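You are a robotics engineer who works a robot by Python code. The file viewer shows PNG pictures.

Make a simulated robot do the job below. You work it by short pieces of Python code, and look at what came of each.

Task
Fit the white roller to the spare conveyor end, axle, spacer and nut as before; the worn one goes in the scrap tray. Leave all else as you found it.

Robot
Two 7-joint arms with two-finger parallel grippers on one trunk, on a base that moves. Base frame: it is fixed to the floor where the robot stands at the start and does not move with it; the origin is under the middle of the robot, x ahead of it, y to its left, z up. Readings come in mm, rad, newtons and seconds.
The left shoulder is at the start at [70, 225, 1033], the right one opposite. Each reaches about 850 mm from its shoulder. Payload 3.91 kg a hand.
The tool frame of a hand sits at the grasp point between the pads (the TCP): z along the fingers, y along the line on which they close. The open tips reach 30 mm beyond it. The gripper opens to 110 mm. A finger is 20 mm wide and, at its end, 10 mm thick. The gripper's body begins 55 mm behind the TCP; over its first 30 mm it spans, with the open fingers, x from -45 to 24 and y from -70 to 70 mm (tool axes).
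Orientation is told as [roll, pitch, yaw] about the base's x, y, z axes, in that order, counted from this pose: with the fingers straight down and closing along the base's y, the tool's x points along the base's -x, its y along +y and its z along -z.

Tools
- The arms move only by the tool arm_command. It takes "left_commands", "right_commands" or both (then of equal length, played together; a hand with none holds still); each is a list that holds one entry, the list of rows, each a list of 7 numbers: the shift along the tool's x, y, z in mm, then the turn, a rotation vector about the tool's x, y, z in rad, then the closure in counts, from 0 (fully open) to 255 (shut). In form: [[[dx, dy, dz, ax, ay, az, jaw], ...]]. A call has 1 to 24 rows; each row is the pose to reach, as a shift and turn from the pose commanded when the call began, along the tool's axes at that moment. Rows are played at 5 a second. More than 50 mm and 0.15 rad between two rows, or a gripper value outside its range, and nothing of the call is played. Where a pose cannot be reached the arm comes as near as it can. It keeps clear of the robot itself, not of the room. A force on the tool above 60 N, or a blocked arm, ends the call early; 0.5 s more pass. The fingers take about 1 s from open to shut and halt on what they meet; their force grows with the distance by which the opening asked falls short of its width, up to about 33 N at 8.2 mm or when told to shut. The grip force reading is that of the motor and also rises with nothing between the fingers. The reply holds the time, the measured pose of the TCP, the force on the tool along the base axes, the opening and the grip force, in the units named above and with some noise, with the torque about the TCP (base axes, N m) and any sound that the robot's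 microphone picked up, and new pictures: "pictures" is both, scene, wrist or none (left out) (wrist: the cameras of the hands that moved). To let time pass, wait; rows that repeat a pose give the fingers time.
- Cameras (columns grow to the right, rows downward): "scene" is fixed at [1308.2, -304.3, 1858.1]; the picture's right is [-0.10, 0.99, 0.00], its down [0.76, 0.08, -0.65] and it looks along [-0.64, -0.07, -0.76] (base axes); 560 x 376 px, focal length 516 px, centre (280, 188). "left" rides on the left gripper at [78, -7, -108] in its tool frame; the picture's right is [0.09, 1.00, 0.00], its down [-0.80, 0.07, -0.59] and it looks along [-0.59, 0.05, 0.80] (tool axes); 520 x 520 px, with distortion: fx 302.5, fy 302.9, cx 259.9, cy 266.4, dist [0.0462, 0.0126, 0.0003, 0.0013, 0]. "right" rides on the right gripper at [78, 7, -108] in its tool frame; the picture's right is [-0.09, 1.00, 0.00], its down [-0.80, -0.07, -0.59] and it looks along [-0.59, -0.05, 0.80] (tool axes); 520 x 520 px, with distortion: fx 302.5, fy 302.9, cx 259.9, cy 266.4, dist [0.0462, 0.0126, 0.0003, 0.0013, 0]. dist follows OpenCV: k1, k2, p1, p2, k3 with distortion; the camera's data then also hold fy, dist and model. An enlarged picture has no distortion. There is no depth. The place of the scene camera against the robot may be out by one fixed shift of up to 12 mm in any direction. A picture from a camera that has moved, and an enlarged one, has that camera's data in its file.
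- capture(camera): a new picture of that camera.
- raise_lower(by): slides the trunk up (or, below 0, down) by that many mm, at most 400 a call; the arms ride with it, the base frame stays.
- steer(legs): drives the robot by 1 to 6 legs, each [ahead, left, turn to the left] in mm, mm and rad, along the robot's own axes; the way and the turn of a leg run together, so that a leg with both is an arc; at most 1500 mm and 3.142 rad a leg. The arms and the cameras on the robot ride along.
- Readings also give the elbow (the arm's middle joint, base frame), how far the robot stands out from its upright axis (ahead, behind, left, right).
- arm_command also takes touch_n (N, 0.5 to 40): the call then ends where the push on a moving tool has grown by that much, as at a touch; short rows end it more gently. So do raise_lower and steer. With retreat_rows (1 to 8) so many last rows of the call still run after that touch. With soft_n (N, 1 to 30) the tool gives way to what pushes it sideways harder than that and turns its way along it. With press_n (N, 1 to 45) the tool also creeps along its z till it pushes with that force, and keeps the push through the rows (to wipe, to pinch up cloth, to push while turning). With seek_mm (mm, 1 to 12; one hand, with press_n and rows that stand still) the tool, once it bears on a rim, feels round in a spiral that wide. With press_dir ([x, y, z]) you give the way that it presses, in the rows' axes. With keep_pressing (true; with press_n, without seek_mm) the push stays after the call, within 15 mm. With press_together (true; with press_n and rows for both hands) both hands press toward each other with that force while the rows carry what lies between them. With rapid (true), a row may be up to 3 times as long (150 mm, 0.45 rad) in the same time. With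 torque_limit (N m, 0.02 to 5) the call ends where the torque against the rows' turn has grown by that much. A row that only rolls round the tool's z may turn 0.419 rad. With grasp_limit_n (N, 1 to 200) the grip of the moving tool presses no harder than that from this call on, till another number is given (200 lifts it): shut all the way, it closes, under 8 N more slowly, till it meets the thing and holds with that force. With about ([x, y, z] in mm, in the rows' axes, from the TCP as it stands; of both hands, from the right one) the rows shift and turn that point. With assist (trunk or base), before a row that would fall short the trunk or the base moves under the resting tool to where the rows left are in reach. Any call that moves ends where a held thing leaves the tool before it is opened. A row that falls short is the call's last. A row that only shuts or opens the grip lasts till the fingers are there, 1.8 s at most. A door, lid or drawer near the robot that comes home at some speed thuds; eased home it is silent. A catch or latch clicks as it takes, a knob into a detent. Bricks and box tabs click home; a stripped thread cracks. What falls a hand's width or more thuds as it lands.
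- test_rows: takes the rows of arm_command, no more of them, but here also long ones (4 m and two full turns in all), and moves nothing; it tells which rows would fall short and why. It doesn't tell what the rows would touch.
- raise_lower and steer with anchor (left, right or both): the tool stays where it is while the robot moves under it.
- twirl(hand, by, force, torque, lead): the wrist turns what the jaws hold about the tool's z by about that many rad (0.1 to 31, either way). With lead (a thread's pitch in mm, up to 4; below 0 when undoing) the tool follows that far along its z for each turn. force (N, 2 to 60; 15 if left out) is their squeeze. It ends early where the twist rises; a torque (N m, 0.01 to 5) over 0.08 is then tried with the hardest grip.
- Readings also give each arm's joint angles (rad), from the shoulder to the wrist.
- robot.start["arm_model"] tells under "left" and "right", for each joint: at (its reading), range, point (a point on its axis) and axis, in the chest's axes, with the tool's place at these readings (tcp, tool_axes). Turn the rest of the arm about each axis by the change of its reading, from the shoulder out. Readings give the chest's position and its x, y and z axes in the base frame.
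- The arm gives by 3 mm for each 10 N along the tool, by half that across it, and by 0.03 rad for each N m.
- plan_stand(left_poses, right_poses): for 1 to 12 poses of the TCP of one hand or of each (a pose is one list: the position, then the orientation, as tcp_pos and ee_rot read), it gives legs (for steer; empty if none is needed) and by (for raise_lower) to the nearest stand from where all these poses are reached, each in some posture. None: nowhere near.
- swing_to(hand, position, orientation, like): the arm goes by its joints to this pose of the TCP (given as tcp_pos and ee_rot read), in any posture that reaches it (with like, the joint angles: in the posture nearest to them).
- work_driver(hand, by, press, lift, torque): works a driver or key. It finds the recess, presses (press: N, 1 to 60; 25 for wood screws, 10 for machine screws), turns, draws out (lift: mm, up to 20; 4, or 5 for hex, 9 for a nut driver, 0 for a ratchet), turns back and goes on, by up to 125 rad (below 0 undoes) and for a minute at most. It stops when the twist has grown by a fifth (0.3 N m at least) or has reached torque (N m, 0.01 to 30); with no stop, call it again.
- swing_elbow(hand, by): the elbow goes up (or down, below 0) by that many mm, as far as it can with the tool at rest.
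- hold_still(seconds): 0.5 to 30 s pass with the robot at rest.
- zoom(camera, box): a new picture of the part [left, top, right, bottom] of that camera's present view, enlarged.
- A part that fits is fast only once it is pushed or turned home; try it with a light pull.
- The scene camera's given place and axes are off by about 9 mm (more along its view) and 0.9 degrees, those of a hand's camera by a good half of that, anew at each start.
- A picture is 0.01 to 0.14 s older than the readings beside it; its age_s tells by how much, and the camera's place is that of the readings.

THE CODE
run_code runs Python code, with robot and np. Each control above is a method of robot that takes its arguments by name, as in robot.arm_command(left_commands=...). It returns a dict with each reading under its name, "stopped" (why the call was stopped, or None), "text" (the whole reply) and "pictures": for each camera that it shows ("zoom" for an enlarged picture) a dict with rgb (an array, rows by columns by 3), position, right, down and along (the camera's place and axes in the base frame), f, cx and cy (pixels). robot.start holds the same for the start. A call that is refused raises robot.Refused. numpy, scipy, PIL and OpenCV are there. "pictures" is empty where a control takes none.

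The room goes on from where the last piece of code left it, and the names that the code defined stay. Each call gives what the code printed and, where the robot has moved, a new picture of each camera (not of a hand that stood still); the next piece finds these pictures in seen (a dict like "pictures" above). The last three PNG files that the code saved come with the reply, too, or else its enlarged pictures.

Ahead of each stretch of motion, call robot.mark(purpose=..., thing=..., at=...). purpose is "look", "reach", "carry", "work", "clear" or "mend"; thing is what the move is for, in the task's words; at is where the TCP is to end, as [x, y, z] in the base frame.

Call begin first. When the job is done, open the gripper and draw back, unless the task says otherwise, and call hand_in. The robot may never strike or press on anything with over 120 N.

Request:
begin()

```text
The code runs in /workdir/runs/start0.
t: 0.0
left_tcp_pos: [305.4, -35.5, 1057.7]
left_ee_rot: [0.002, 0.001, 0.001]
left_ft_force: [0.0, 0.4, 0.2]
left_torque: [0.02, -0.07, 0.01]
left_grip_width: 110.2
left_grasp_force: 0.0
left_joint angles: [2.798, 0.178, -1.817, 1.852, -1.117, 1.148, -2.911]
left_elbow: [173.4, 256.6, 1316.2]
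right_tcp_pos: [404.5, -439.1, 1040.1]
right_ee_rot: [0.002, 0.001, 0.001]
right_ft_force: [0.0, 0.1, -0.4]
right_torque: [0.02, -0.03, 0.04]
right_grip_width: 110.2
right_grasp_force: 0.0
right_joint angles: [-0.056, 2.524, 0.087, 1.641, -1.463, 0.944, 1.77]
right_elbow: [102.0, -397.9, 1275.2]
trunk travel left (down, up): [-528.0, 412.0]
robot x, y, heading: [0.6, -1.8, 0.001]
stands out: [449.0, 265.0, 319.0, 509.0]
chest position: [2.3, -1.9, 1032.8]
chest axes: [[1.0, 0.0, -0.0027], [0.0, 1.0, 0.0017], [0.0027, -0.0017, 1.0]]
at 0 s; pictures: scene, right, left
```

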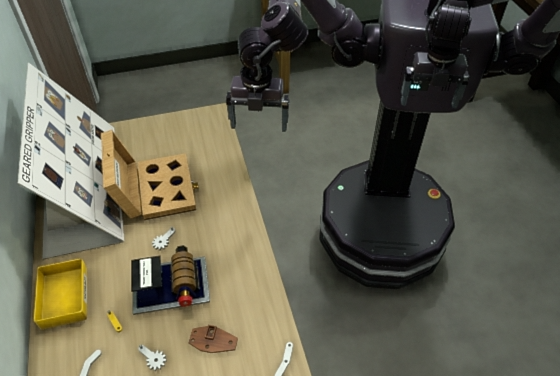

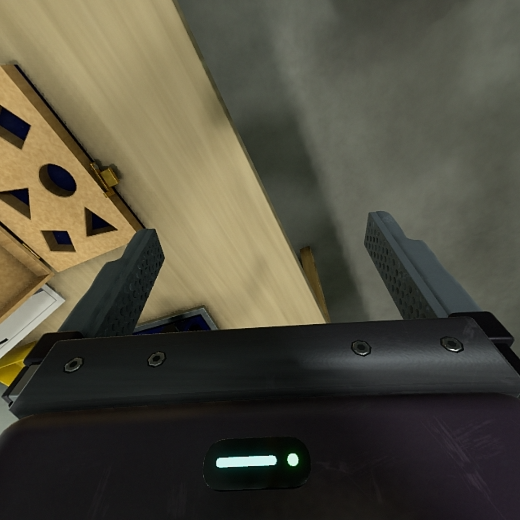

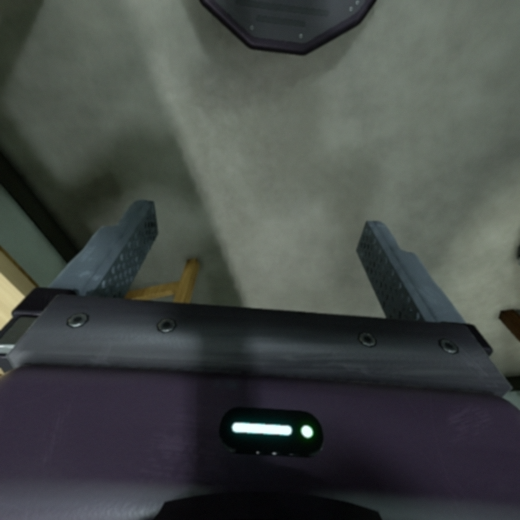

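```python
from PIL import Image
print(robot.start.keys())
print(robot.start['arm_model'])
def sv(p,name):
    Image.fromarray(p['rgb']).save(name)
r=robot.zoom(camera='scene',box=[110,220,230,330]); z1=r['pictures']['zoom']; sv(z1,'a.png')
print({k:v for k,v in z1.items() if k!='rgb'}, z1['rgb'].shape)
r=robot.zoom(camera='scene',box=[0,200,320,376]); z2=r['pictures']['zoom']; sv(z2,'b.png')
r=robot.zoom(camera='scene',box=[0,50,240,260]); z3=r['pictures']['zoom']; sv(z3,'c.png')
```

```text
dict_keys(['stopped', 'text', 't', 'left_tcp_pos', 'left_ee_rot', 'left_ft_force', 'left_torque', 'left_grip_width', 'left_grasp_force', 'left_joint angles', 'left_elbow', 'right_tcp_pos', 'right_ee_rot', 'right_ft_force', 'right_torque', 'right_grip_width', 'right_grasp_force', 'right_joint angles', 'right_elbow', 'trunk travel left (down, up)', 'robot x, y, heading', 'stands out', 'chest position', 'chest axes', 'pictures', 'arm_model'])
{'left': {'at': [2.79759, 0.17855, -1.81654, 1.8511, -1.11736, 1.14773, -2.91103], 'range': [[-1.15192, 2.96706], [-0.40143, 2.56563], [-2.56563, 2.56563], [0.03491, 2.51327], [-1.46608, 1.46608], [-2.00713, 2.00713], [-3.00197, 3.00197]], 'point': [[67.2, 156.8, 0.1], [67.2, 226.8, 0.0], [96.8, 242.9, 83.4], [171.7, 261.4, 279.8], [232.2, -15.9, 247.5], [298.9, -31.6, 217.1], [299.1, -31.7, 162.1]], 'axis': [[0.0, -1.0, 0.0017], [-0.9424, 0.0006, 0.3346], [-0.3293, -0.1791, -0.9271], [0.8996, 0.2387, -0.3657], [-0.3958, 0.0919, -0.9137], [0.2283, 0.9736, -0.0009], [-0.0043, 0.002, 1.0]], 'slides': [False, False, False, False, False, False, False], 'tcp': [299.7, -32.0, 27.1], 'tool_axes': [[-1.0, -0.0002, -0.0043], [-0.0002, 1.0, -0.002], [0.0043, -0.002, -1.0]]}, 'right': {'at': [-0.05533, 2.52287, 0.08674, 1.64026, -1.46259, 0.9444, 1.76976], 'range':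 [[-1.15192, 2.96706], [-0.40143, 2.56563], [-2.56563, 2.56563], [0.03491, 2.51327], [-1.46608, 1.46608], [-2.00713, 2.00713], [-3.00197, 3.00197]], 'point': [[67.2, -153.2, 0.6], [67.2, -223.2, 0.8], [71.0, -275.3, 74.1], [99.9, -395.4, 245.1], [384.9, -375.3, 244.6], [397.2, -435.0, 200.8], [397.4, -435.2, 145.8]], 'axis': [[0.0, -1.0, 0.0017], [-0.9986, 0.0001, 0.0525], [0.0427, -0.5786, 0.8145], [-0.0562, 0.8125, 0.5802], [0.1119, -0.5723, 0.8124], [0.9803, 0.1977, 0.0042], [0.0049, -0.0028, -1.0]], 'slides': [False, False, False, False, False, False, False], 'tcp': [398.1, -435.6, 10.8], 'tool_axes': [[-1.0, 0.0001, -0.0049], [0.0001, 1.0, -0.0028], [0.0049, -0.0028, -1.0]]}}
{'position': array([1308.2, -304.3, 1858.1]), 'right': array([-0.1012,  0.9949,  0.    ]), 'down': array([ 0.7595,  0.0773, -0.6459]), 'along': array([-0.6426, -0.0654, -0.7634]), 'f': 1765.6, 'cx': 656.0, 'cy': -109.4, 'age_s': 0.084} (376, 560, 3)
at 0 s; pictures: a.png, b.png, c.png
```

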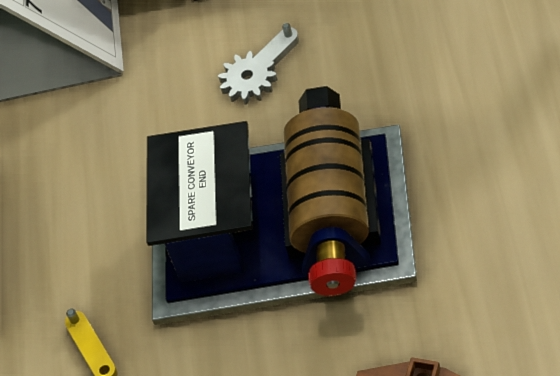

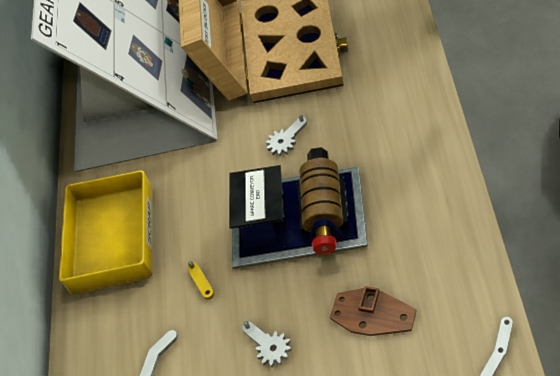

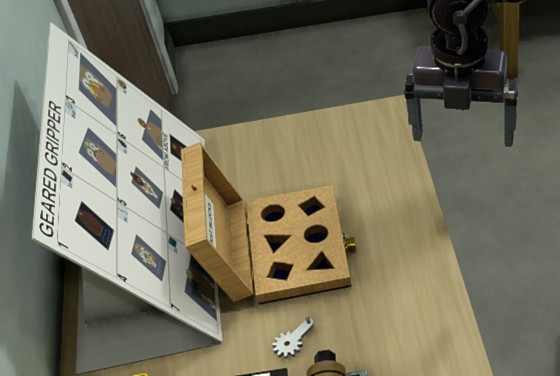

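```python
r=robot.zoom(camera='scene',box=[140,238,230,318]); z1=r['pictures']['zoom']
Image.fromarray(z1['rgb']).resize((1120,752),Image.LANCZOS).save('a.png')
r=robot.zoom(camera='scene',box=[160,274,210,314]); z2=r['pictures']['zoom']; Image.fromarray(z2['rgb']).resize((1120,752),Image.LANCZOS).save('b.png')
S=robot.start['pictures']['scene']
Image.fromarray(S['rgb']).resize((1120,752),Image.LANCZOS).save('c.png')
for k,p in robot.start['pictures'].items(): print(k,{k:v for k,v in p.items() if k!='rgb'})
print({k:v for k,v in z1.items() if k!='rgb'})
```

```text
scene {'position': array([1308.2, -304.3, 1858.1]), 'right': array([-0.1012,  0.9949,  0.    ]), 'down': array([ 0.7595,  0.0773, -0.6459]), 'along': array([-0.6426, -0.0654, -0.7634]), 'f': 516.5, 'cx': 280.0, 'cy': 188.0, 'age_s': 0.084}
right {'position': array([ 325.9, -431. , 1149.4]), 'right': array([8.720e-02, 9.962e-01, 3.000e-04]), 'down': array([ 0.8017, -0.0704,  0.5936]), 'along': array([ 0.5915, -0.0515, -0.8047]), 'f': 302.5, 'cx': 259.9, 'cy': 266.4, 'fy': 302.9, 'dist': array([0.0462, 0.0126, 0.0003, 0.0013, 0.    ]), 'model': 'radial', 'age_s': 0.08}
left {'position': array([ 228.1,  -44.1, 1166.1]), 'right': array([-0.0884,  0.9961,  0.0015]), 'down': array([0.8011, 0.0703, 0.5944]), 'along': array([ 0.592 ,  0.0538, -0.8041]), 'f': 302.5, 'cx': 259.9, 'cy': 266.4, 'fy': 302.9, 'dist': array([0.0462, 0.0126, 0.0003, 0.0013, 0.    ]), 'model': 'radial', 'age_s': 0.099}
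{'position': array([1308.2, -304.3, 1858.1]), 'right': array([-0.1012,  0.9949,  0.    ]), 'down': array([ 0.7595,  0.0773, -0.6459]), 'along': array([-0.6426, -0.0654, -0.7634]), 'f': 2427.7, 'cx': 726.5, 'cy': -235.0, 'age_s': 0.084}
at 0 s; pictures: a.png, b.png, c.png
```

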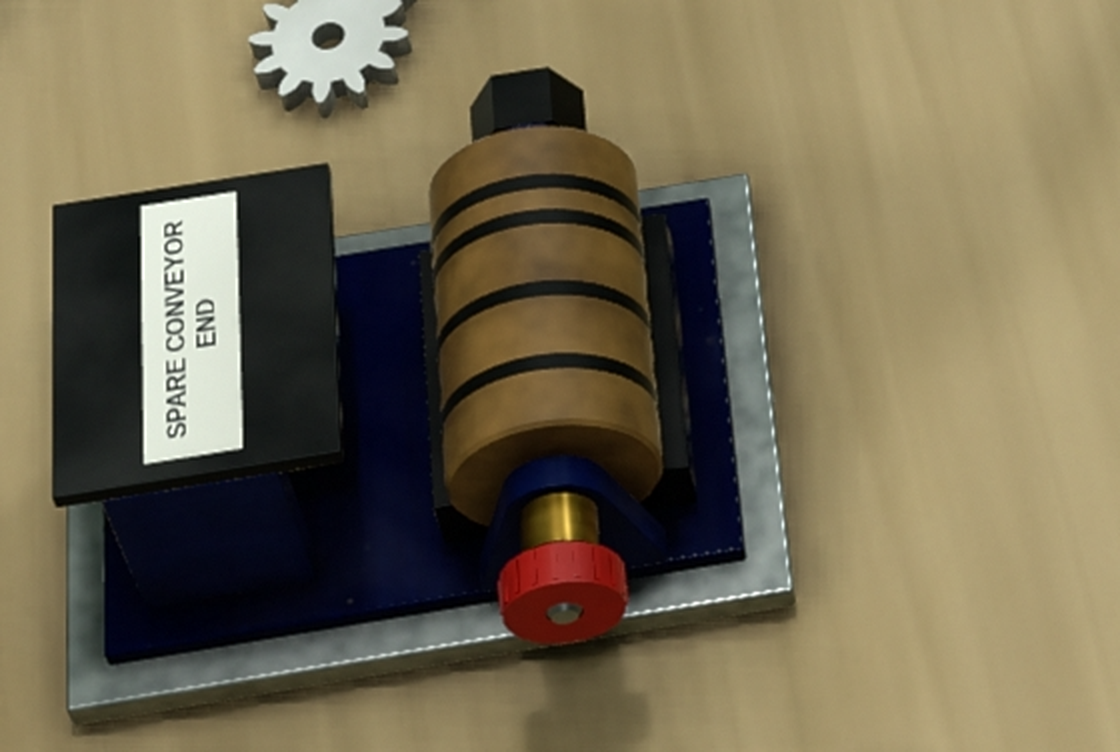

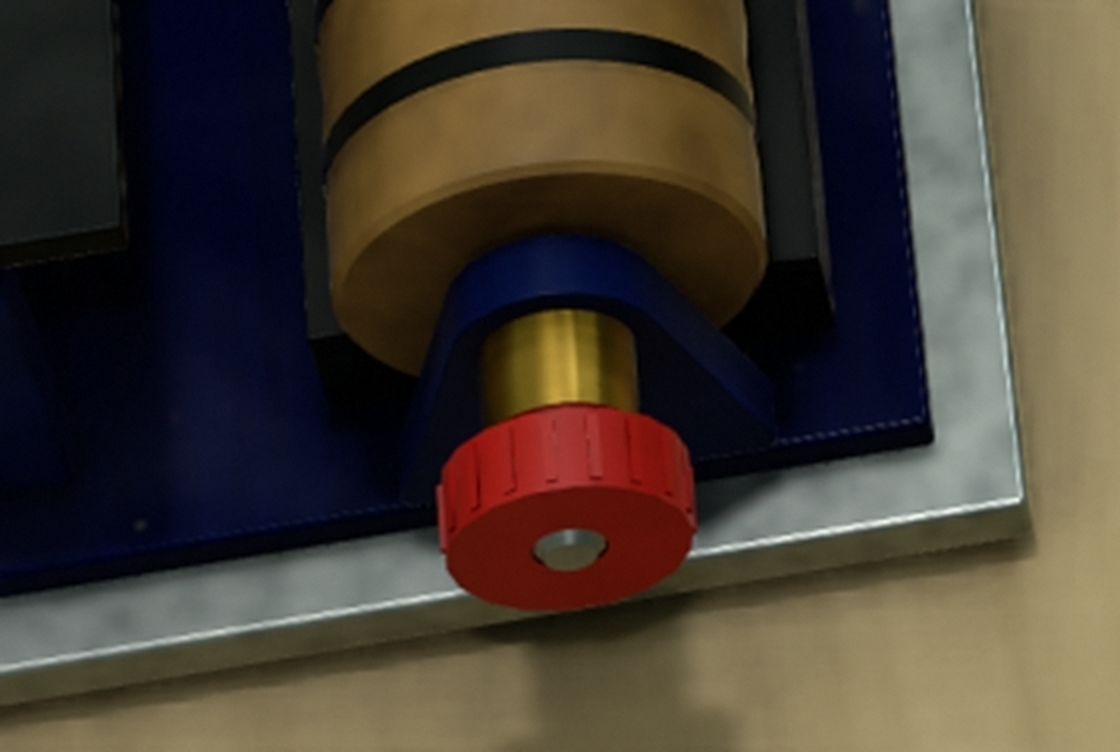

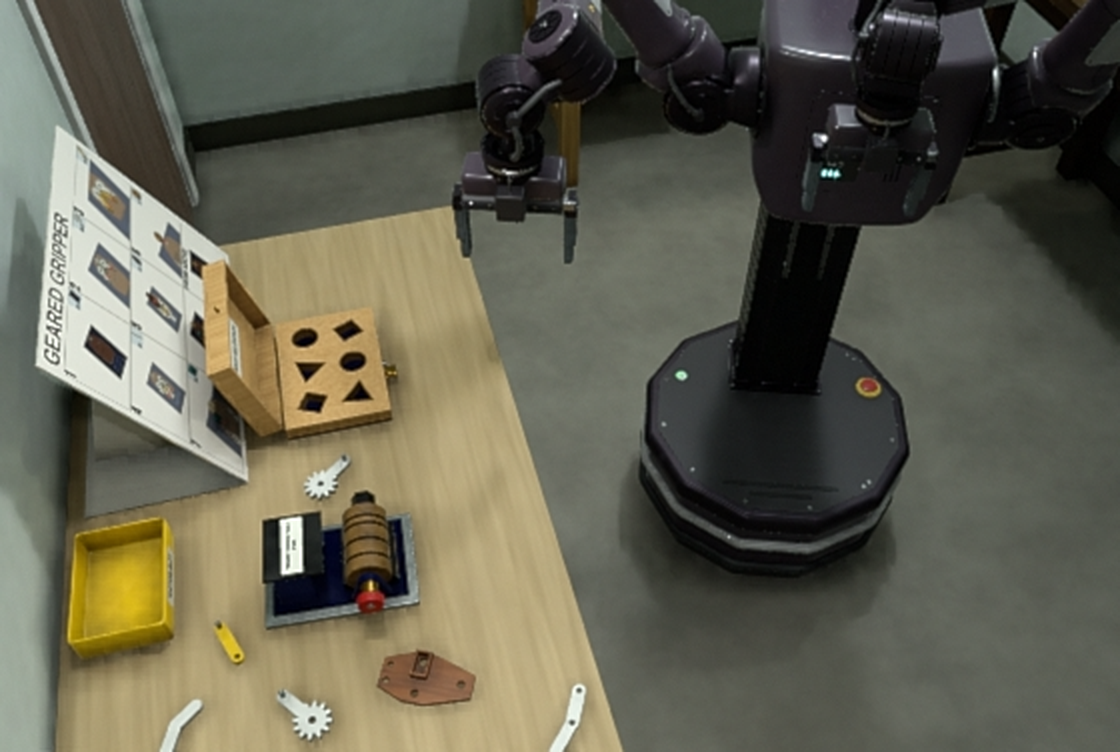

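```python
import cv2
from scipy.spatial.transform import Rotation as Rot
np.set_printoptions(precision=3,suppress=True,linewidth=160)
def ray(p,u,v):
    fx=p['f']; fy=p.get('fy',fx)
    if 'dist' in p and p['dist'] is not None:
        K=np.array([[fx,0,p['cx']],[0,fy,p['cy']],[0,0,1]])
        x,y=cv2.undistortPoints(np.array([[[u,v]]],float),K,np.array(p['dist']))[0,0]
    else: x=(u-p['cx'])/fx; y=(v-p['cy'])/fy
    d=x*np.array(p['right'])+y*np.array(p['down'])+np.array(p['along'])
    return np.array(p['position'],float),d/np.linalg.norm(d)
def proj(p,X):
    X=np.atleast_2d(X)-np.array(p['position'])
    c=np.stack([X@np.array(p['right']),X@np.array(p['down']),X@np.array(p['along'])],1)
    x=c[:,0]/c[:,2]; y=c[:,1]/c[:,2]
    if 'dist' in p and p['dist'] is not None:
        k1,k2,p1,p2,k3=p['dist']; r2=x*x+y*y; s=1+k1*r2+k2*r2**2+k3*r2**3
        x,y=x*s+2*p1*x*y+p2*(r2+2*x*x), y*s+p1*(r2+2*y*y)+2*p2*x*y
    return np.stack([p['f']*x+p['cx'],p.get('fy',p['f'])*y+p['cy']],1)
def onz(p,u,v,z):
    o,d=ray(p,u,v); return o+d*(z-o[2])/d[2]
def tri(obs):
    A=np.zeros((3,3));b=np.zeros(3);rs=[ray(*o) for o in obs]
    for o,d in rs:
        M=np.eye(3)-np.outer(d,d);A+=M;b+=M@o
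    X=np.linalg.solve(A,b)
    return X,[round(float(np.linalg.norm(np.cross(X-o,d))),1) for o,d in rs]
def show(p,name,s=2):
    im=Image.fromarray(p['rgb']); im.resize((int(im.width*s),int(im.height*s)),Image.LANCZOS).save(name)
R0=robot.start['pictures']['right']
for a,b in [((176,181),(58,179)),((178,196),(99,223)),((156,201.5),(58,240)),((195.5,186),(110,176)),((187,154.5),(14,64)),((205,257),(205,307))]:
    print(tri([(S,*a),(R0,*b)]))
r=robot.zoom(camera='right',box=[0,130,260,390]); zr=r['pictures']['zoom']; show(zr,'a.png')
```

```text
(array([ 432.959, -671.297,  811.486]), [3.0, 3.0])
(array([ 488.232, -649.687,  815.813]), [5.8, 5.8])
(array([ 508.601, -706.816,  813.902]), [1.9, 1.9])
(array([ 436.812, -618.169,  801.946]), [3.2, 3.2])
(array([ 329.399, -663.06 ,  805.362]), [5.4, 5.4])
(array([ 654.085, -549.685,  801.369]), [2.7, 2.7])
at 0 s; pictures: a.png
```

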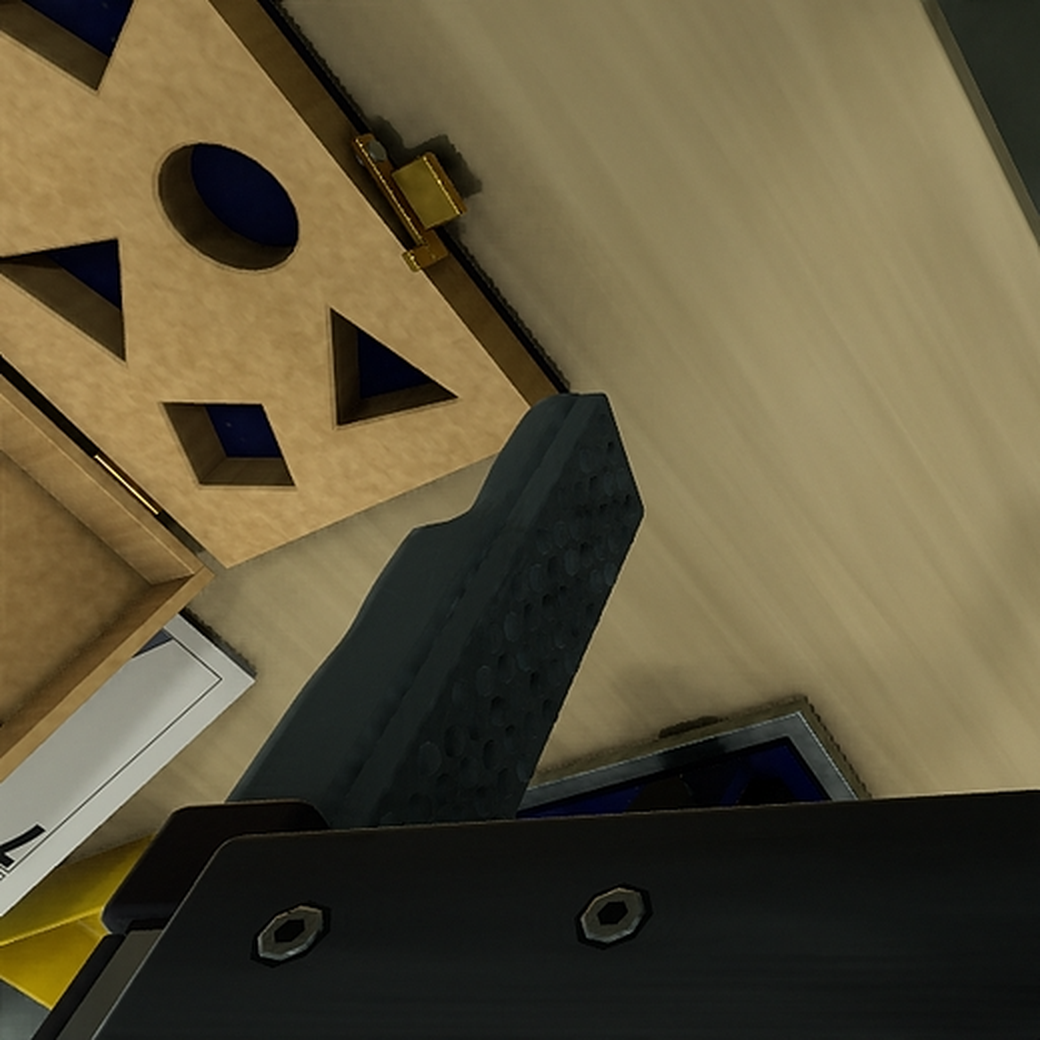

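```python
for z in (775,790):
  print('z',z)
  for n,(u,v) in dict(corner=(227,104),edge1=(262,222),edge2=(311,375),wall1=(28,375),wall2=(40,197),pl_fr=(205,257),pl_nr=(210,300),pl_nl=(132.5,311.5),tray_c=(62,298),brown=(213,339),gear1=(160,242),gear2=(156,359),yel=(115,321),link=(286,358),link2=(90,363)).items():
    print(n,onz(S,u,v,z))
for v in [(175,0),(240,150),(330,320)]: print(onz(R0,*v,785))
print(tri([(z1,748/2,175/2),(zr,798/2,710/2)]))
print(tri([(S,124,240),(zr,252/2,681/2)]))
```

```text
z 775
corner [  64.894 -600.531  775.   ]
edge1 [ 516.52  -431.952  775.   ]
edge2 [ 902.334 -280.08   775.   ]
wall1 [ 962.557 -872.133  775.   ]
wall2 [  493.987 -1040.226   775.   ]
pl_fr [ 637.141 -558.656  775.   ]
pl_nr [ 751.711 -524.256  775.   ]
pl_nl [ 798.304 -694.94   775.   ]
tray_c [ 781.491 -867.942  775.   ]
brown [ 844.774 -499.778  775.   ]
gear1 [ 604.734 -680.311  775.   ]
gear2 [ 901.608 -613.147  775.   ]
yel [ 825.088 -727.562  775.   ]
link [ 871.188 -335.817  775.   ]
link2 [ 924.424 -751.099  775.   ]
z 790
corner [  82.113 -596.428  790.   ]
edge1 [ 527.484 -430.184  790.   ]
edge2 [ 907.955 -280.416  790.   ]
wall1 [ 967.344 -864.269  790.   ]
wall2 [  505.263 -1030.034   790.   ]
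pl_fr [ 646.435 -555.133  790.   ]
pl_nr [ 759.417 -521.209  790.   ]
pl_nl [ 805.366 -689.53   790.   ]
tray_c [ 788.785 -860.136  790.   ]
brown [ 851.192 -497.071  790.   ]
gear1 [ 614.477 -675.103  790.   ]
gear2 [ 907.239 -608.869  790.   ]
yel [ 831.779 -721.701  790.   ]
link [ 877.24 -335.38  790.  ]
link2 [ 929.739 -744.911  790.   ]
[ 295.647 -503.905  785.   ]
[ 424.747 -462.769  785.   ]
[ 717.727 -344.715  785.   ]
(array([ 653.32 , -551.061,  802.358]), [1.3, 1.3])
(array([ 623.541, -761.33 ,  797.895]), [1.2, 1.2])
at 0 s; pictures: none, as the robot has not moved
```

```python
P=lambda p,u,v,z: onz(p,u/2,v/2,z)
c=[P(z1,748,175,802),P(z1,790,590,802),P(z1,70,710,802)]
print(c, np.degrees(np.arctan2(*(c[1]-c[0])[1::-1])), np.degrees(np.arctan2(*(c[1]-c[2])[1::-1]))-90, np.linalg.norm(c[1]-c[0]),np.linalg.norm(c[1]-c[2]))
b=[P(z1,708,199,806),P(z1,744,548,806),P(z1,108,650,806)]
print(b,np.linalg.norm(b[1]-b[0]),np.linalg.norm(b[1]-b[2]))
f1,f2=P(z2,400,503,806),P(z2,775,441,806); print(f1,f2,np.linalg.norm(f1-f2))
th=np.radians(15.8); t=np.array([np.cos(th),np.sin(th),0]); n=np.array([np.sin(th),-np.cos(th),0])
def onplane(p,u,v,X0,N):
    o,d=ray(p,u,v); return o+d*((X0-o)@N)/(d@N)
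fm=(f1+f2)/2
for uv in [(565,310),(483,375),(637,365),(565,293)]:
    X=onplane(z2,uv[0]/2,uv[1]/2,fm,t); print(X,(X-fm)@n)
```

```text
[array([ 652.788, -552.518,  802.   ]), array([ 767.576, -519.601,  802.   ]), array([ 815.712, -682.964,  802.   ])] 16.000444639634754 16.417893383221127 119.41500967667201 170.30659701573714
[array([ 663.378, -560.296,  806.   ]), array([ 759.708, -531.935,  806.   ]), array([ 801.549, -676.953,  806.   ])] 100.41826752819134 150.93299494389686
[ 777.121 -592.689  806.   ] [ 764.454 -549.687  806.   ] 44.82904171927572
[ 770.073 -568.664  844.503] -2.6238847295878522
[ 773.144 -579.519  832.535] 8.65801972177485
[ 768.34  -562.54   829.348] -8.988335870429015
[ 769.927 -568.148  848.35 ] -3.159725945273482
at 0 s; pictures: none, as the robot has not moved
```

```python
def showg(p,name,s=2,g=0.5):
    a=(255*(p['rgb']/255.)**g).astype(np.uint8)
    im=Image.fromarray(a); im.resize((int(im.width*s),int(im.height*s)),Image.LANCZOS).save(name)
def zavg(cam,box,n=4):
    ps=[robot.zoom(camera=cam,box=box)['pictures']['zoom'] for i in range(n)]
    p=dict(ps[-1]); p['rgb']=np.mean([q['rgb'] for q in ps],0).astype(np.uint8); return p
z3=zavg('scene',[155,268,215,308]); showg(z3,'a.png')
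z4=zavg('scene',[155,242,215,282]); showg(z4,'b.png')
z5=zavg('scene',[122,274,182,314]); showg(z5,'c.png')
```

```text
at 0 s; pictures: a.png, b.png, c.png
```

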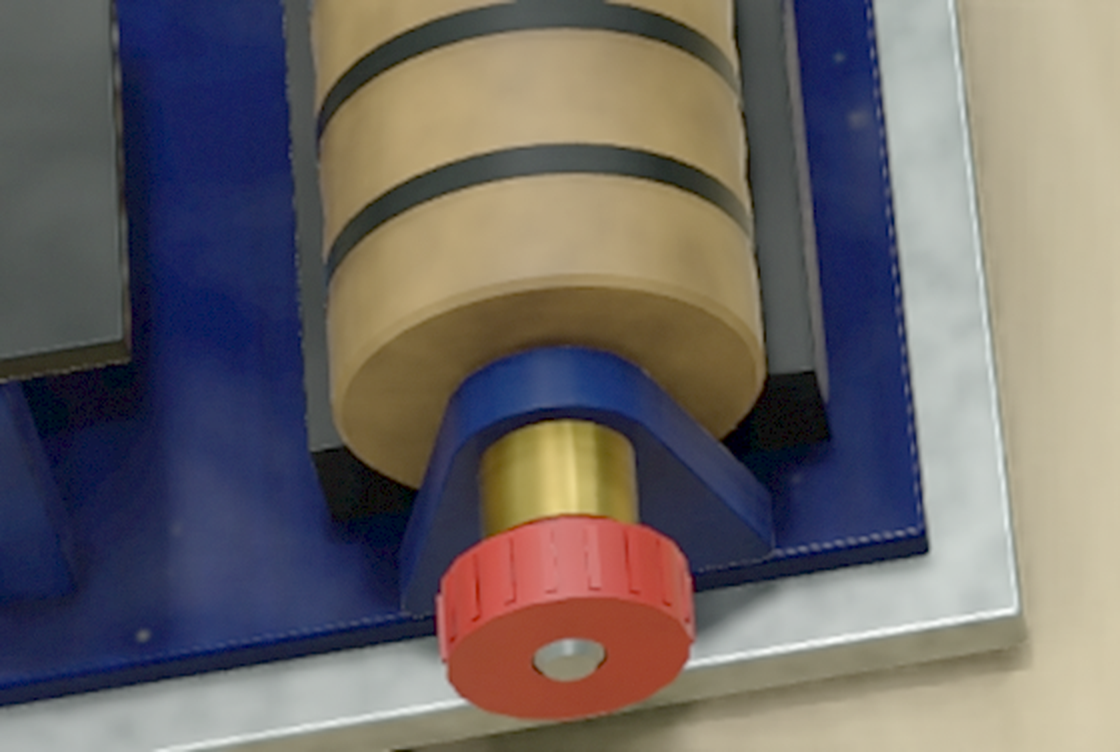

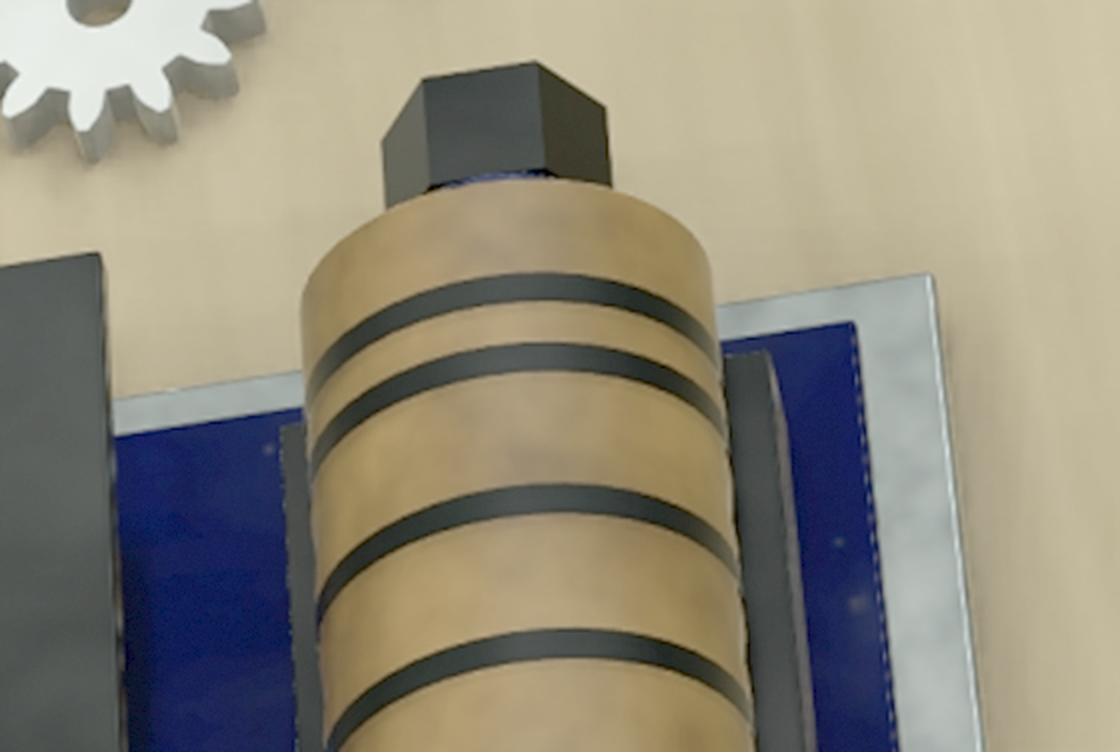

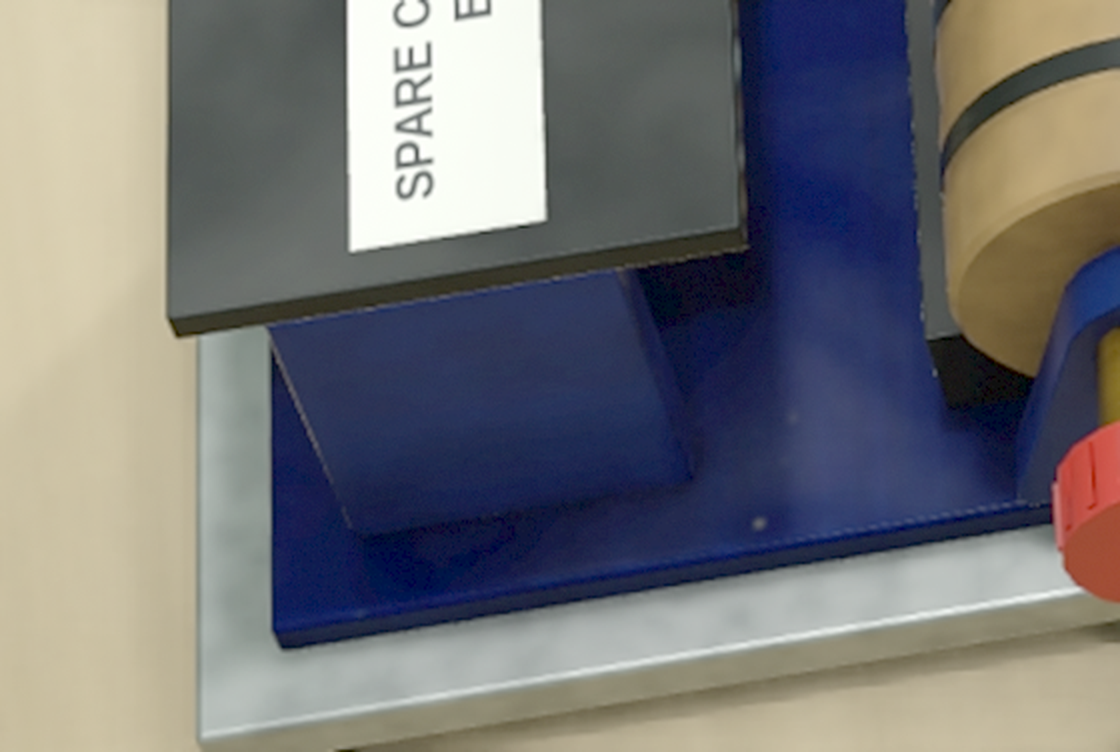

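```python
from scipy.optimize import least_squares
AM=robot.start['arm_model']
def fk(h,q,pts=False):
    m=AM[h]; R=np.eye(3); p=np.zeros(3); J=[]
    for i in range(7):
        a=np.array(m['axis'][i]); a=a/np.linalg.norm(a); c=np.array(m['point'][i])
        J.append(R@c+p)
        Ri=Rot.from_rotvec(a*(q[i]-m['at'][i])).as_matrix()
        p=p+R@(c-Ri@c); R=R@Ri
    T=R@np.array(m['tcp'])+p; RT=R@np.array(m['tool_axes']).T
    return (T,RT,np.array(J)) if pts else (T,RT)
Rdown=np.diag([-1.,1,-1])
def rpy2R(e): return Rot.from_euler('xyz',e).as_matrix()@Rdown
def R2rpy(R): return Rot.from_matrix(R@Rdown.T).as_euler('xyz')
def ik(h,p,R,q0,w=0.5):
    rg=np.array(AM[h]['range'])
    def f(q):
        T,RT=fk(h,q); return np.r_[T-p,200*Rot.from_matrix(RT@R.T).as_rotvec(),w*(q-q0)]
    s=least_squares(f,np.clip(q0,rg[:,0]+.031,rg[:,1]-.031),bounds=(rg[:,0]+.03,rg[:,1]-.03),max_nfev=60)
    return s.x,np.linalg.norm(s.fun[:6])
th=np.radians(16.2); t=np.array([np.cos(th),np.sin(th),0]); n=np.array([np.sin(th),-np.cos(th),0]); Z=np.array([0,0,1.])
C=np.array([722.7,-585,837.])
def rv(a,deg): return Rot.from_rotvec(np.array(a)*np.radians(deg)).as_matrix()
RL=np.stack([t,np.cross(-Z,t),-Z],1); RR=np.stack([-t,np.cross(-Z,-t),-Z],1)
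print(R2rpy(RL),R2rpy(RR))
import time; t0=time.time()
for hd in (-74,):
 for dist in (480,540):
  for side in (0,):
   for cz in (1033,1150):
    B=C-n*dist+t*side; B[2]=cz; Rb=rv(Z,hd)
    out=[]
    q0,e=ik('left',Rb.T@(C+72*t+20*Z-B),Rb.T@RL,np.array(AM['left']['at']))
    print(hd,dist,side,cz,'L',q0,round(e,1))
    for sg in (1,-1):
        q=q0
        for a in (20,40,55):
            Rr=rv(t,sg*a); q,e=ik('left',Rb.T@(C+72*t+Rr@(20*Z)-B),Rb.T@Rr@RL,q)
        print('   ',sg,q,round(e,1))
    q0,e=ik('right',Rb.T@(C-58*t+20*Z-B),Rb.T@RR,np.array(AM['right']['at'])); print('   R',q0,round(e,1))
print(time.time()-t0)
e0=np.array([527.5,-430.2,0]); ne=np.array([np.sin(np.radians(21)),-np.cos(np.radians(21)),0]); print((C-e0)@ne)
```

```text
[ 0.     0.    -2.859] [0.    0.    0.283]
-74 480 0 1033 L [ 2.937 -0.371 -2.536  2.029  0.075  0.631 -2.972] 239.1
    1 [ 1.776  0.169 -2.468  0.99   1.173  1.977 -2.972] 44.1
    -1 [ 2.33  -0.371 -2.489  2.474 -1.436 -0.96  -2.972] 96.7
   R [-1.122  2.536  1.294  1.876 -1.248  0.321  1.302] 48.1
-74 480 0 1150 L [ 1.969 -0.371 -2.536  2.388 -1.436 -0.993 -2.972] 227.2
    1 [ 1.49   0.069 -2.536  0.709  1.308  1.977 -2.972] 43.3
    -1 [ 2.034 -0.371 -2.536  2.288 -1.436 -0.933 -2.972] 104.0
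   R [-1.122  2.536  0.949  1.951 -0.866  0.177  1.324] 68.4
-74 540 0 1033 L [ 2.937 -0.371 -2.536  2.086 -0.085  0.369 -2.972] 262.3
    1 [ 1.728  0.131 -2.461  0.799  1.173  1.977 -2.972] 75.9
    -1 [ 2.284 -0.371 -2.536  2.334 -1.436 -0.956 -2.972] 120.8
   R [-1.122  2.536  1.237  1.75  -1.16   0.312  1.193] 68.4
-74 540 0 1150 L [ 1.98  -0.371 -2.536  2.269 -1.428 -0.938 -2.972] 256.7
    1 [ 1.462  0.036 -2.536  0.536  1.302  1.977 -2.972] 77.5
    -1 [ 2.029 -0.371 -2.536  2.172 -1.436 -0.893 -2.972] 132.5
   R [-1.122  2.536  0.918  1.835 -0.796  0.202  1.236] 88.9
1.0029699802398682
214.47167377300946
at 0 s; pictures: none, as the robot has not moved
```

```python
_A={h:np.array(AM[h]['axis'])/np.linalg.norm(AM[h]['axis'],axis=1)[:,None] for h in AM}
_K={h:np.array([[[0,-a[2],a[1]],[a[2],0,-a[0]],[-a[1],a[0],0]] for a in _A[h]]) for h in AM}
_P={h:np.array(AM[h]['point']) for h in AM}; _at={h:np.array(AM[h]['at']) for h in AM}; RG={h:np.array(AM[h]['range']) for h in AM}
def fkj(h,q):
    R=np.eye(3); p=np.zeros(3); J=np.zeros((7,3)); A=np.zeros((7,3)); d=q-_at[h]
    for i in range(7):
        c=_P[h][i]; J[i]=R@c+p; A[i]=R@_A[h][i]; K=_K[h][i]
        Ri=np.eye(3)+np.sin(d[i])*K+(1-np.cos(d[i]))*K@K
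        p=p+R@(c-Ri@c); R=R@Ri
    T=R@np.array(AM[h]['tcp'])+p; RT=R@np.array(AM[h]['tool_axes']).T
    return T,RT,J,A
def ik(h,p,R,q0,it=60,center=0.0,m=0.04):
    rg=RG[h]; lo=rg[:,0]+m; hi=rg[:,1]-m; q=np.clip(np.array(q0,float),lo,hi); mid=rg.mean(1); hw=(rg[:,1]-rg[:,0])/2
    for k in range(it):
        T,RT,J,A=fkj(h,q); e=np.r_[p-T,200*Rot.from_matrix(R@RT.T).as_rotvec()]
        if np.linalg.norm(e)<0.2 and (center==0 or k>12): break
        Jm=np.vstack([np.cross(A,T-J).T,200*A.T]); act=np.ones(7)
        for _ in range(3):
            Ja=Jm*act; Pi=Ja.T@np.linalg.inv(Ja@Ja.T+25*np.eye(6)); dq=Pi@e
            if center and k<12: dq=dq+(np.diag(act)-Pi@Ja)@(-center*((q-mid)/hw)**5*act)
            bad=((q<=lo+1e-9)&(dq<0))|((q>=hi-1e-9)&(dq>0))
            if not bad.any(): break
            act[bad]=0
        dq*=min(1,0.3/max(1e-9,np.abs(dq).max())); q=np.clip(q+dq,lo,hi)
    return q,np.linalg.norm(e)
def marg(h,q): return np.minimum(q-RG[h][:,0],RG[h][:,1]-q).min()
rng=np.random.default_rng(0)
def ikall(h,p,R,N=30):
    out=[]
    for i in range(N):
        q,e=ik(h,p,R,rng.uniform(RG[h][:,0],RG[h][:,1]))
        if e<1:
            for _ in range(3): q,e=ik(h,p,R,q,center=0.3)
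            if e<1 and all(np.abs(q-o).max()>0.4 for o in out): out.append(q)
    return out
hd=-74;Rb=rv(Z,hd)
for dist,cz in ((520,1033),(520,1200)):
    B=C-n*dist;B[2]=cz
    for h,off in (('left',72),('right',-58)):
        for nm,R in (('x+t',RL),('x-t',RR)):
            for q in ikall(h,Rb.T@(C+off*t+20*Z-B),Rb.T@R):
                print(dist,cz,h,nm,q,round(marg(h,q),2),fkj(h,q)[2][3])
```

```text
520 1033 left x+t [ 2.125  0.254 -2.104  1.504 -1.233  0.559  1.204] 0.23 [322.806 285.746 146.972]
520 1033 left x-t [ 2.142  0.246 -2.129  1.511 -1.206  0.576 -1.925] 0.26 [320.777 283.704 151.231]
520 1033 right x+t [ 2.136  0.208 -2.123  1.486 -1.198  0.588 -1.912] 0.27 [ 323.147 -268.336  151.762]
520 1033 right x-t [ 2.119  0.216 -2.097  1.48  -1.226  0.57   1.216] 0.24 [ 325.268 -270.492  147.432]
520 1200 left x+t [ 1.656  0.281 -1.979  1.382 -1.21   0.152  1.116] 0.26 [360.137 292.305  17.656]
520 1200 left x+t [ 0.401 -0.078 -0.386  1.543  0.214 -1.956 -1.381] 0.05 [ 201.67   195.37  -267.128]
520 1200 left x-t [ 1.685  0.269 -2.026  1.393 -1.173  0.184 -2.004] 0.29 [360.207 289.314  25.568]
520 1200 left x-t [ 0.428 -0.041 -0.459  1.531  0.4   -1.966  1.639] 0.04 [ 208.467  205.173 -264.581]
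520 1200 right x+t [ 1.681  0.228 -2.023  1.364 -1.172  0.194 -1.994] 0.29 [ 362.553 -273.319   25.512]
520 1200 right x+t [ 0.441 -0.064 -0.481  1.505  0.408 -1.958  1.651] 0.05 [ 211.403 -195.325 -261.551]
520 1200 right x-t [ 1.652  0.239 -1.977  1.354 -1.208  0.162  1.125] 0.26 [ 362.572 -276.348   17.77 ]
520 1200 right x-t [ 0.425 -0.082 -0.442  1.514  0.307 -1.951 -1.424] 0.06 [ 207.398 -190.601 -263.172]
at 0 s; pictures: none, as the robot has not moved
```

```python
qL0=np.array([2.125,0.254,-2.104,1.504,-1.233,0.559,1.204]); qR0=np.array([2.119,0.216,-2.097,1.48,-1.226,0.57,1.216])
def tiltrange(h,B,Rb,off,R,q0):
    q0,e=ik(h,Rb.T@(C+off*t+20*Z-B),Rb.T@R,q0,center=.3)
    if e>1: return None
    res=[]
    for sg in (1,-1):
        q=q0; last=0; mx=0; el=1e9
        for a in range(5,65,5):
            Rr=rv(t,sg*a); q2,e=ik(h,Rb.T@(C+off*t+Rr@(20*Z)-B),Rb.T@Rr@R,q)
            if e>1: break
            mx=max(mx,np.abs(q2-q).max()); q=q2; last=sg*a; el=min(el,fkj(h,q)[2][3][2]+B[2])
        res+= [last,round(mx,2),round(el)]
    return res
for hd in (-74,-50,-95):
  for dist in (460,520,580):
    for cz in (950,1033,1150):
        B=C-n*dist;B[2]=cz;Rb=rv(Z,hd)
        print(hd,dist,cz,tiltrange('left',B,Rb,72,RL,qL0),tiltrange('right',B,Rb,-58,RR,qR0))
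print(rv(t,30)@Z, n)
```

```text
-74 460 950 [25, np.float64(0.21), 1146, -60, np.float64(0.12), 1158] [25, np.float64(0.21), 1145, -60, np.float64(0.12), 1159]
-74 460 1033 [30, np.float64(0.2), 1172, -60, np.float64(0.18), 1192] [30, np.float64(0.2), 1169, -60, np.float64(0.17), 1194]
-74 460 1150 [35, np.float64(0.26), 1193, -60, np.float64(0.36), 1204] [35, np.float64(0.28), 1190, -60, np.float64(0.33), 1206]
-74 520 950 [15, np.float64(0.2), 1131, -60, np.float64(0.11), 1149] [15, np.float64(0.21), 1130, -60, np.float64(0.12), 1149]
-74 520 1033 [20, np.float64(0.21), 1158, -60, np.float64(0.12), 1183] [20, np.float64(0.21), 1156, -60, np.float64(0.11), 1183]
-74 520 1150 [25, np.float64(0.31), 1180, -60, np.float64(0.13), 1186] [25, np.float64(0.34), 1175, -60, np.float64(0.12), 1187]
-74 580 950 [5, np.float64(0.21), 1115, -60, np.float64(0.16), 1131] [5, np.float64(0.22), 1113, -60, np.float64(0.17), 1131]
-74 580 1033 [10, np.float64(0.22), 1141, -60, np.float64(0.13), 1167] [10, np.float64(0.24), 1138, -60, np.float64(0.14), 1167]
-74 580 1150 [10, np.float64(0.21), 1180, -60, np.float64(0.13), 1192] [10, np.float64(0.23), 1177, -60, np.float64(0.13), 1192]
-50 460 950 [5, np.float64(0.16), 1138, -60, np.float64(0.14), 1150] [25, np.float64(0.11), 1132, -30, np.float64(0.08), 1127]
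-50 460 1033 [5, np.float64(0.14), 1175, -60, np.float64(0.13), 1185] [35, np.float64(0.12), 1150, -25, np.float64(0.09), 1150]
-50 460 1150 [5, np.float64(0.13), 1204, -60, np.float64(0.12), 1200] [45, np.float64(0.17), 1190, -45, np.float64(0.3), 1194]
-50 520 950 None [15, np.float64(0.12), 1136, -45, np.float64(0.1), 1125]
-50 520 1033 None [25, np.float64(0.14), 1154, -50, np.float64(0.14), 1151]
-50 520 1150 None [35, np.float64(0.19), 1192, -50, np.float64(0.19), 1180]
-50 580 950 None [10, np.float64(0.15), 1135, -60, np.float64(0.12), 1120]
-50 580 1033 None [20, np.float64(0.18), 1154, -60, np.float64(0.13), 1147]
-50 580 1150 None [25, np.float64(0.21), 1192, -60, np.float64(0.13), 1168]
-95 460 950 [25, np.float64(0.11), 1132, -30, np.float64(0.08), 1127] [10, np.float64(0.53), 1142, -60, np.float64(0.14), 1152]
-95 460 1033 [35, np.float64(0.13), 1154, -25, np.float64(0.09), 1154] [10, np.float64(0.15), 1171, -60, np.float64(0.12), 1188]
-95 460 1150 [45, np.float64(0.18), 1191, -45, np.float64(0.3), 1195] [10, np.float64(0.15), 1201, -60, np.float64(0.12), 1199]
-95 520 950 [15, np.float64(0.13), 1136, -50, np.float64(0.12), 1125] None
-95 520 1033 [25, np.float64(0.14), 1157, -55, np.float64(0.19), 1154] None
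-95 520 1150 [35, np.float64(0.2), 1193, -55, np.float64(0.41), 1177] [0, 0, 1000000000, -60, np.float64(0.19), 1165]
-95 580 950 [10, np.float64(0.16), 1134, -60, np.float64(0.12), 1119] None
-95 580 1033 [20, np.float64(0.19), 1156, -60, np.float64(0.12), 1149] None
-95 580 1150 [25, np.float64(0.23), 1192, -60, np.float64(0.13), 1175] None
[ 0.139 -0.48   0.866] [ 0.279 -0.96   0.   ]
at 0 s; pictures: none, as the robot has not moved
```

```python
B=C-n*480; thd=np.radians(-73.8)
d=B[:2]-np.array([0.6,-1.8]); V=np.array([[np.sin(thd),-(1-np.cos(thd))],[1-np.cos(thd),np.sin(thd)]])/thd
al=np.linalg.solve(V,d); print(B,al)
at=np.r_[B[:2],0]+rv(Z,-73.8)@np.array([305,-35,1058.])
robot.mark(purpose='reach',thing='spare conveyor end',at=at.tolist())
last=robot.steer(legs=[[float(al[0]),float(al[1]),float(thd)]]); print(last['text'])
```

```text
[ 588.784 -124.059  837.   ] [583.261 273.937]
t: 4.0
left_tcp_pos: [639.5, -430.7, 1057.2]
left_ee_rot: [0.003, 0.002, -1.295]
left_ft_force: [0.6, 0.4, -0.3]
left_torque: [0.0, -0.01, -0.03]
left_grip_width: 110.2
left_grasp_force: 0.0
left_joint angles: [2.8, 0.176, -1.815, 1.85, -1.117, 1.15, -2.911]
left_elbow: [887.1, -228.8, 1313.4]
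right_tcp_pos: [277.6, -635.7, 1040.7]
right_ee_rot: [0.001, 0.001, -1.296]
right_ft_force: [-0.1, 0.8, -0.3]
right_torque: [0.03, 0.02, 0.0]
right_grip_width: 110.2
right_grasp_force: 0.1
right_joint angles: [-0.054, 2.524, 0.086, 1.639, -1.464, 0.946, 1.766]
right_elbow: [234.9, -336.6, 1278.2]
trunk travel left (down, up): [-528.0, 412.0]
robot x, y, heading: [589.2, -129.8, -1.3]
stands out: [448.0, 265.0, 318.0, 510.0]
chest position: [591.1, -131.6, 1032.6]
chest axes: [[0.2705, -0.9627, -0.0021], [0.9627, 0.2705, 0.0018], [-0.0012, -0.0025, 1.0]]
cut short: leg 1
at 4 s; pictures: scene, right, left
```

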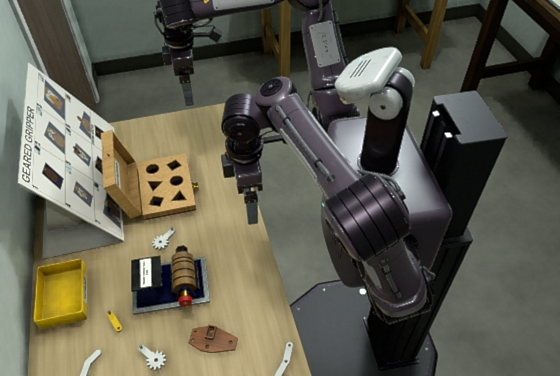

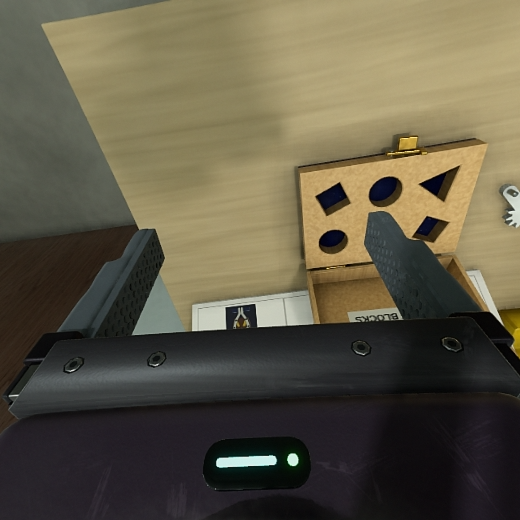

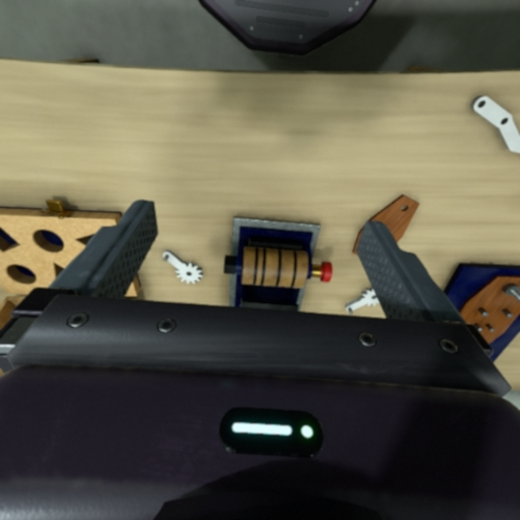

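```python
L1=seen['left']; R1=seen['right']; S1=seen['scene']
zl1=zavg('left',[215,205,345,335]); showg(zl1,'a.png',g=0.6)
zl2=zavg('left',[330,180,520,420]); showg(zl2,'b.png',g=0.7)
zl3=zavg('left',[290,240,350,300]); showg(zl3,'c.png',g=0.6)
```

```text
at 4 s; pictures: a.png, b.png, c.png
```

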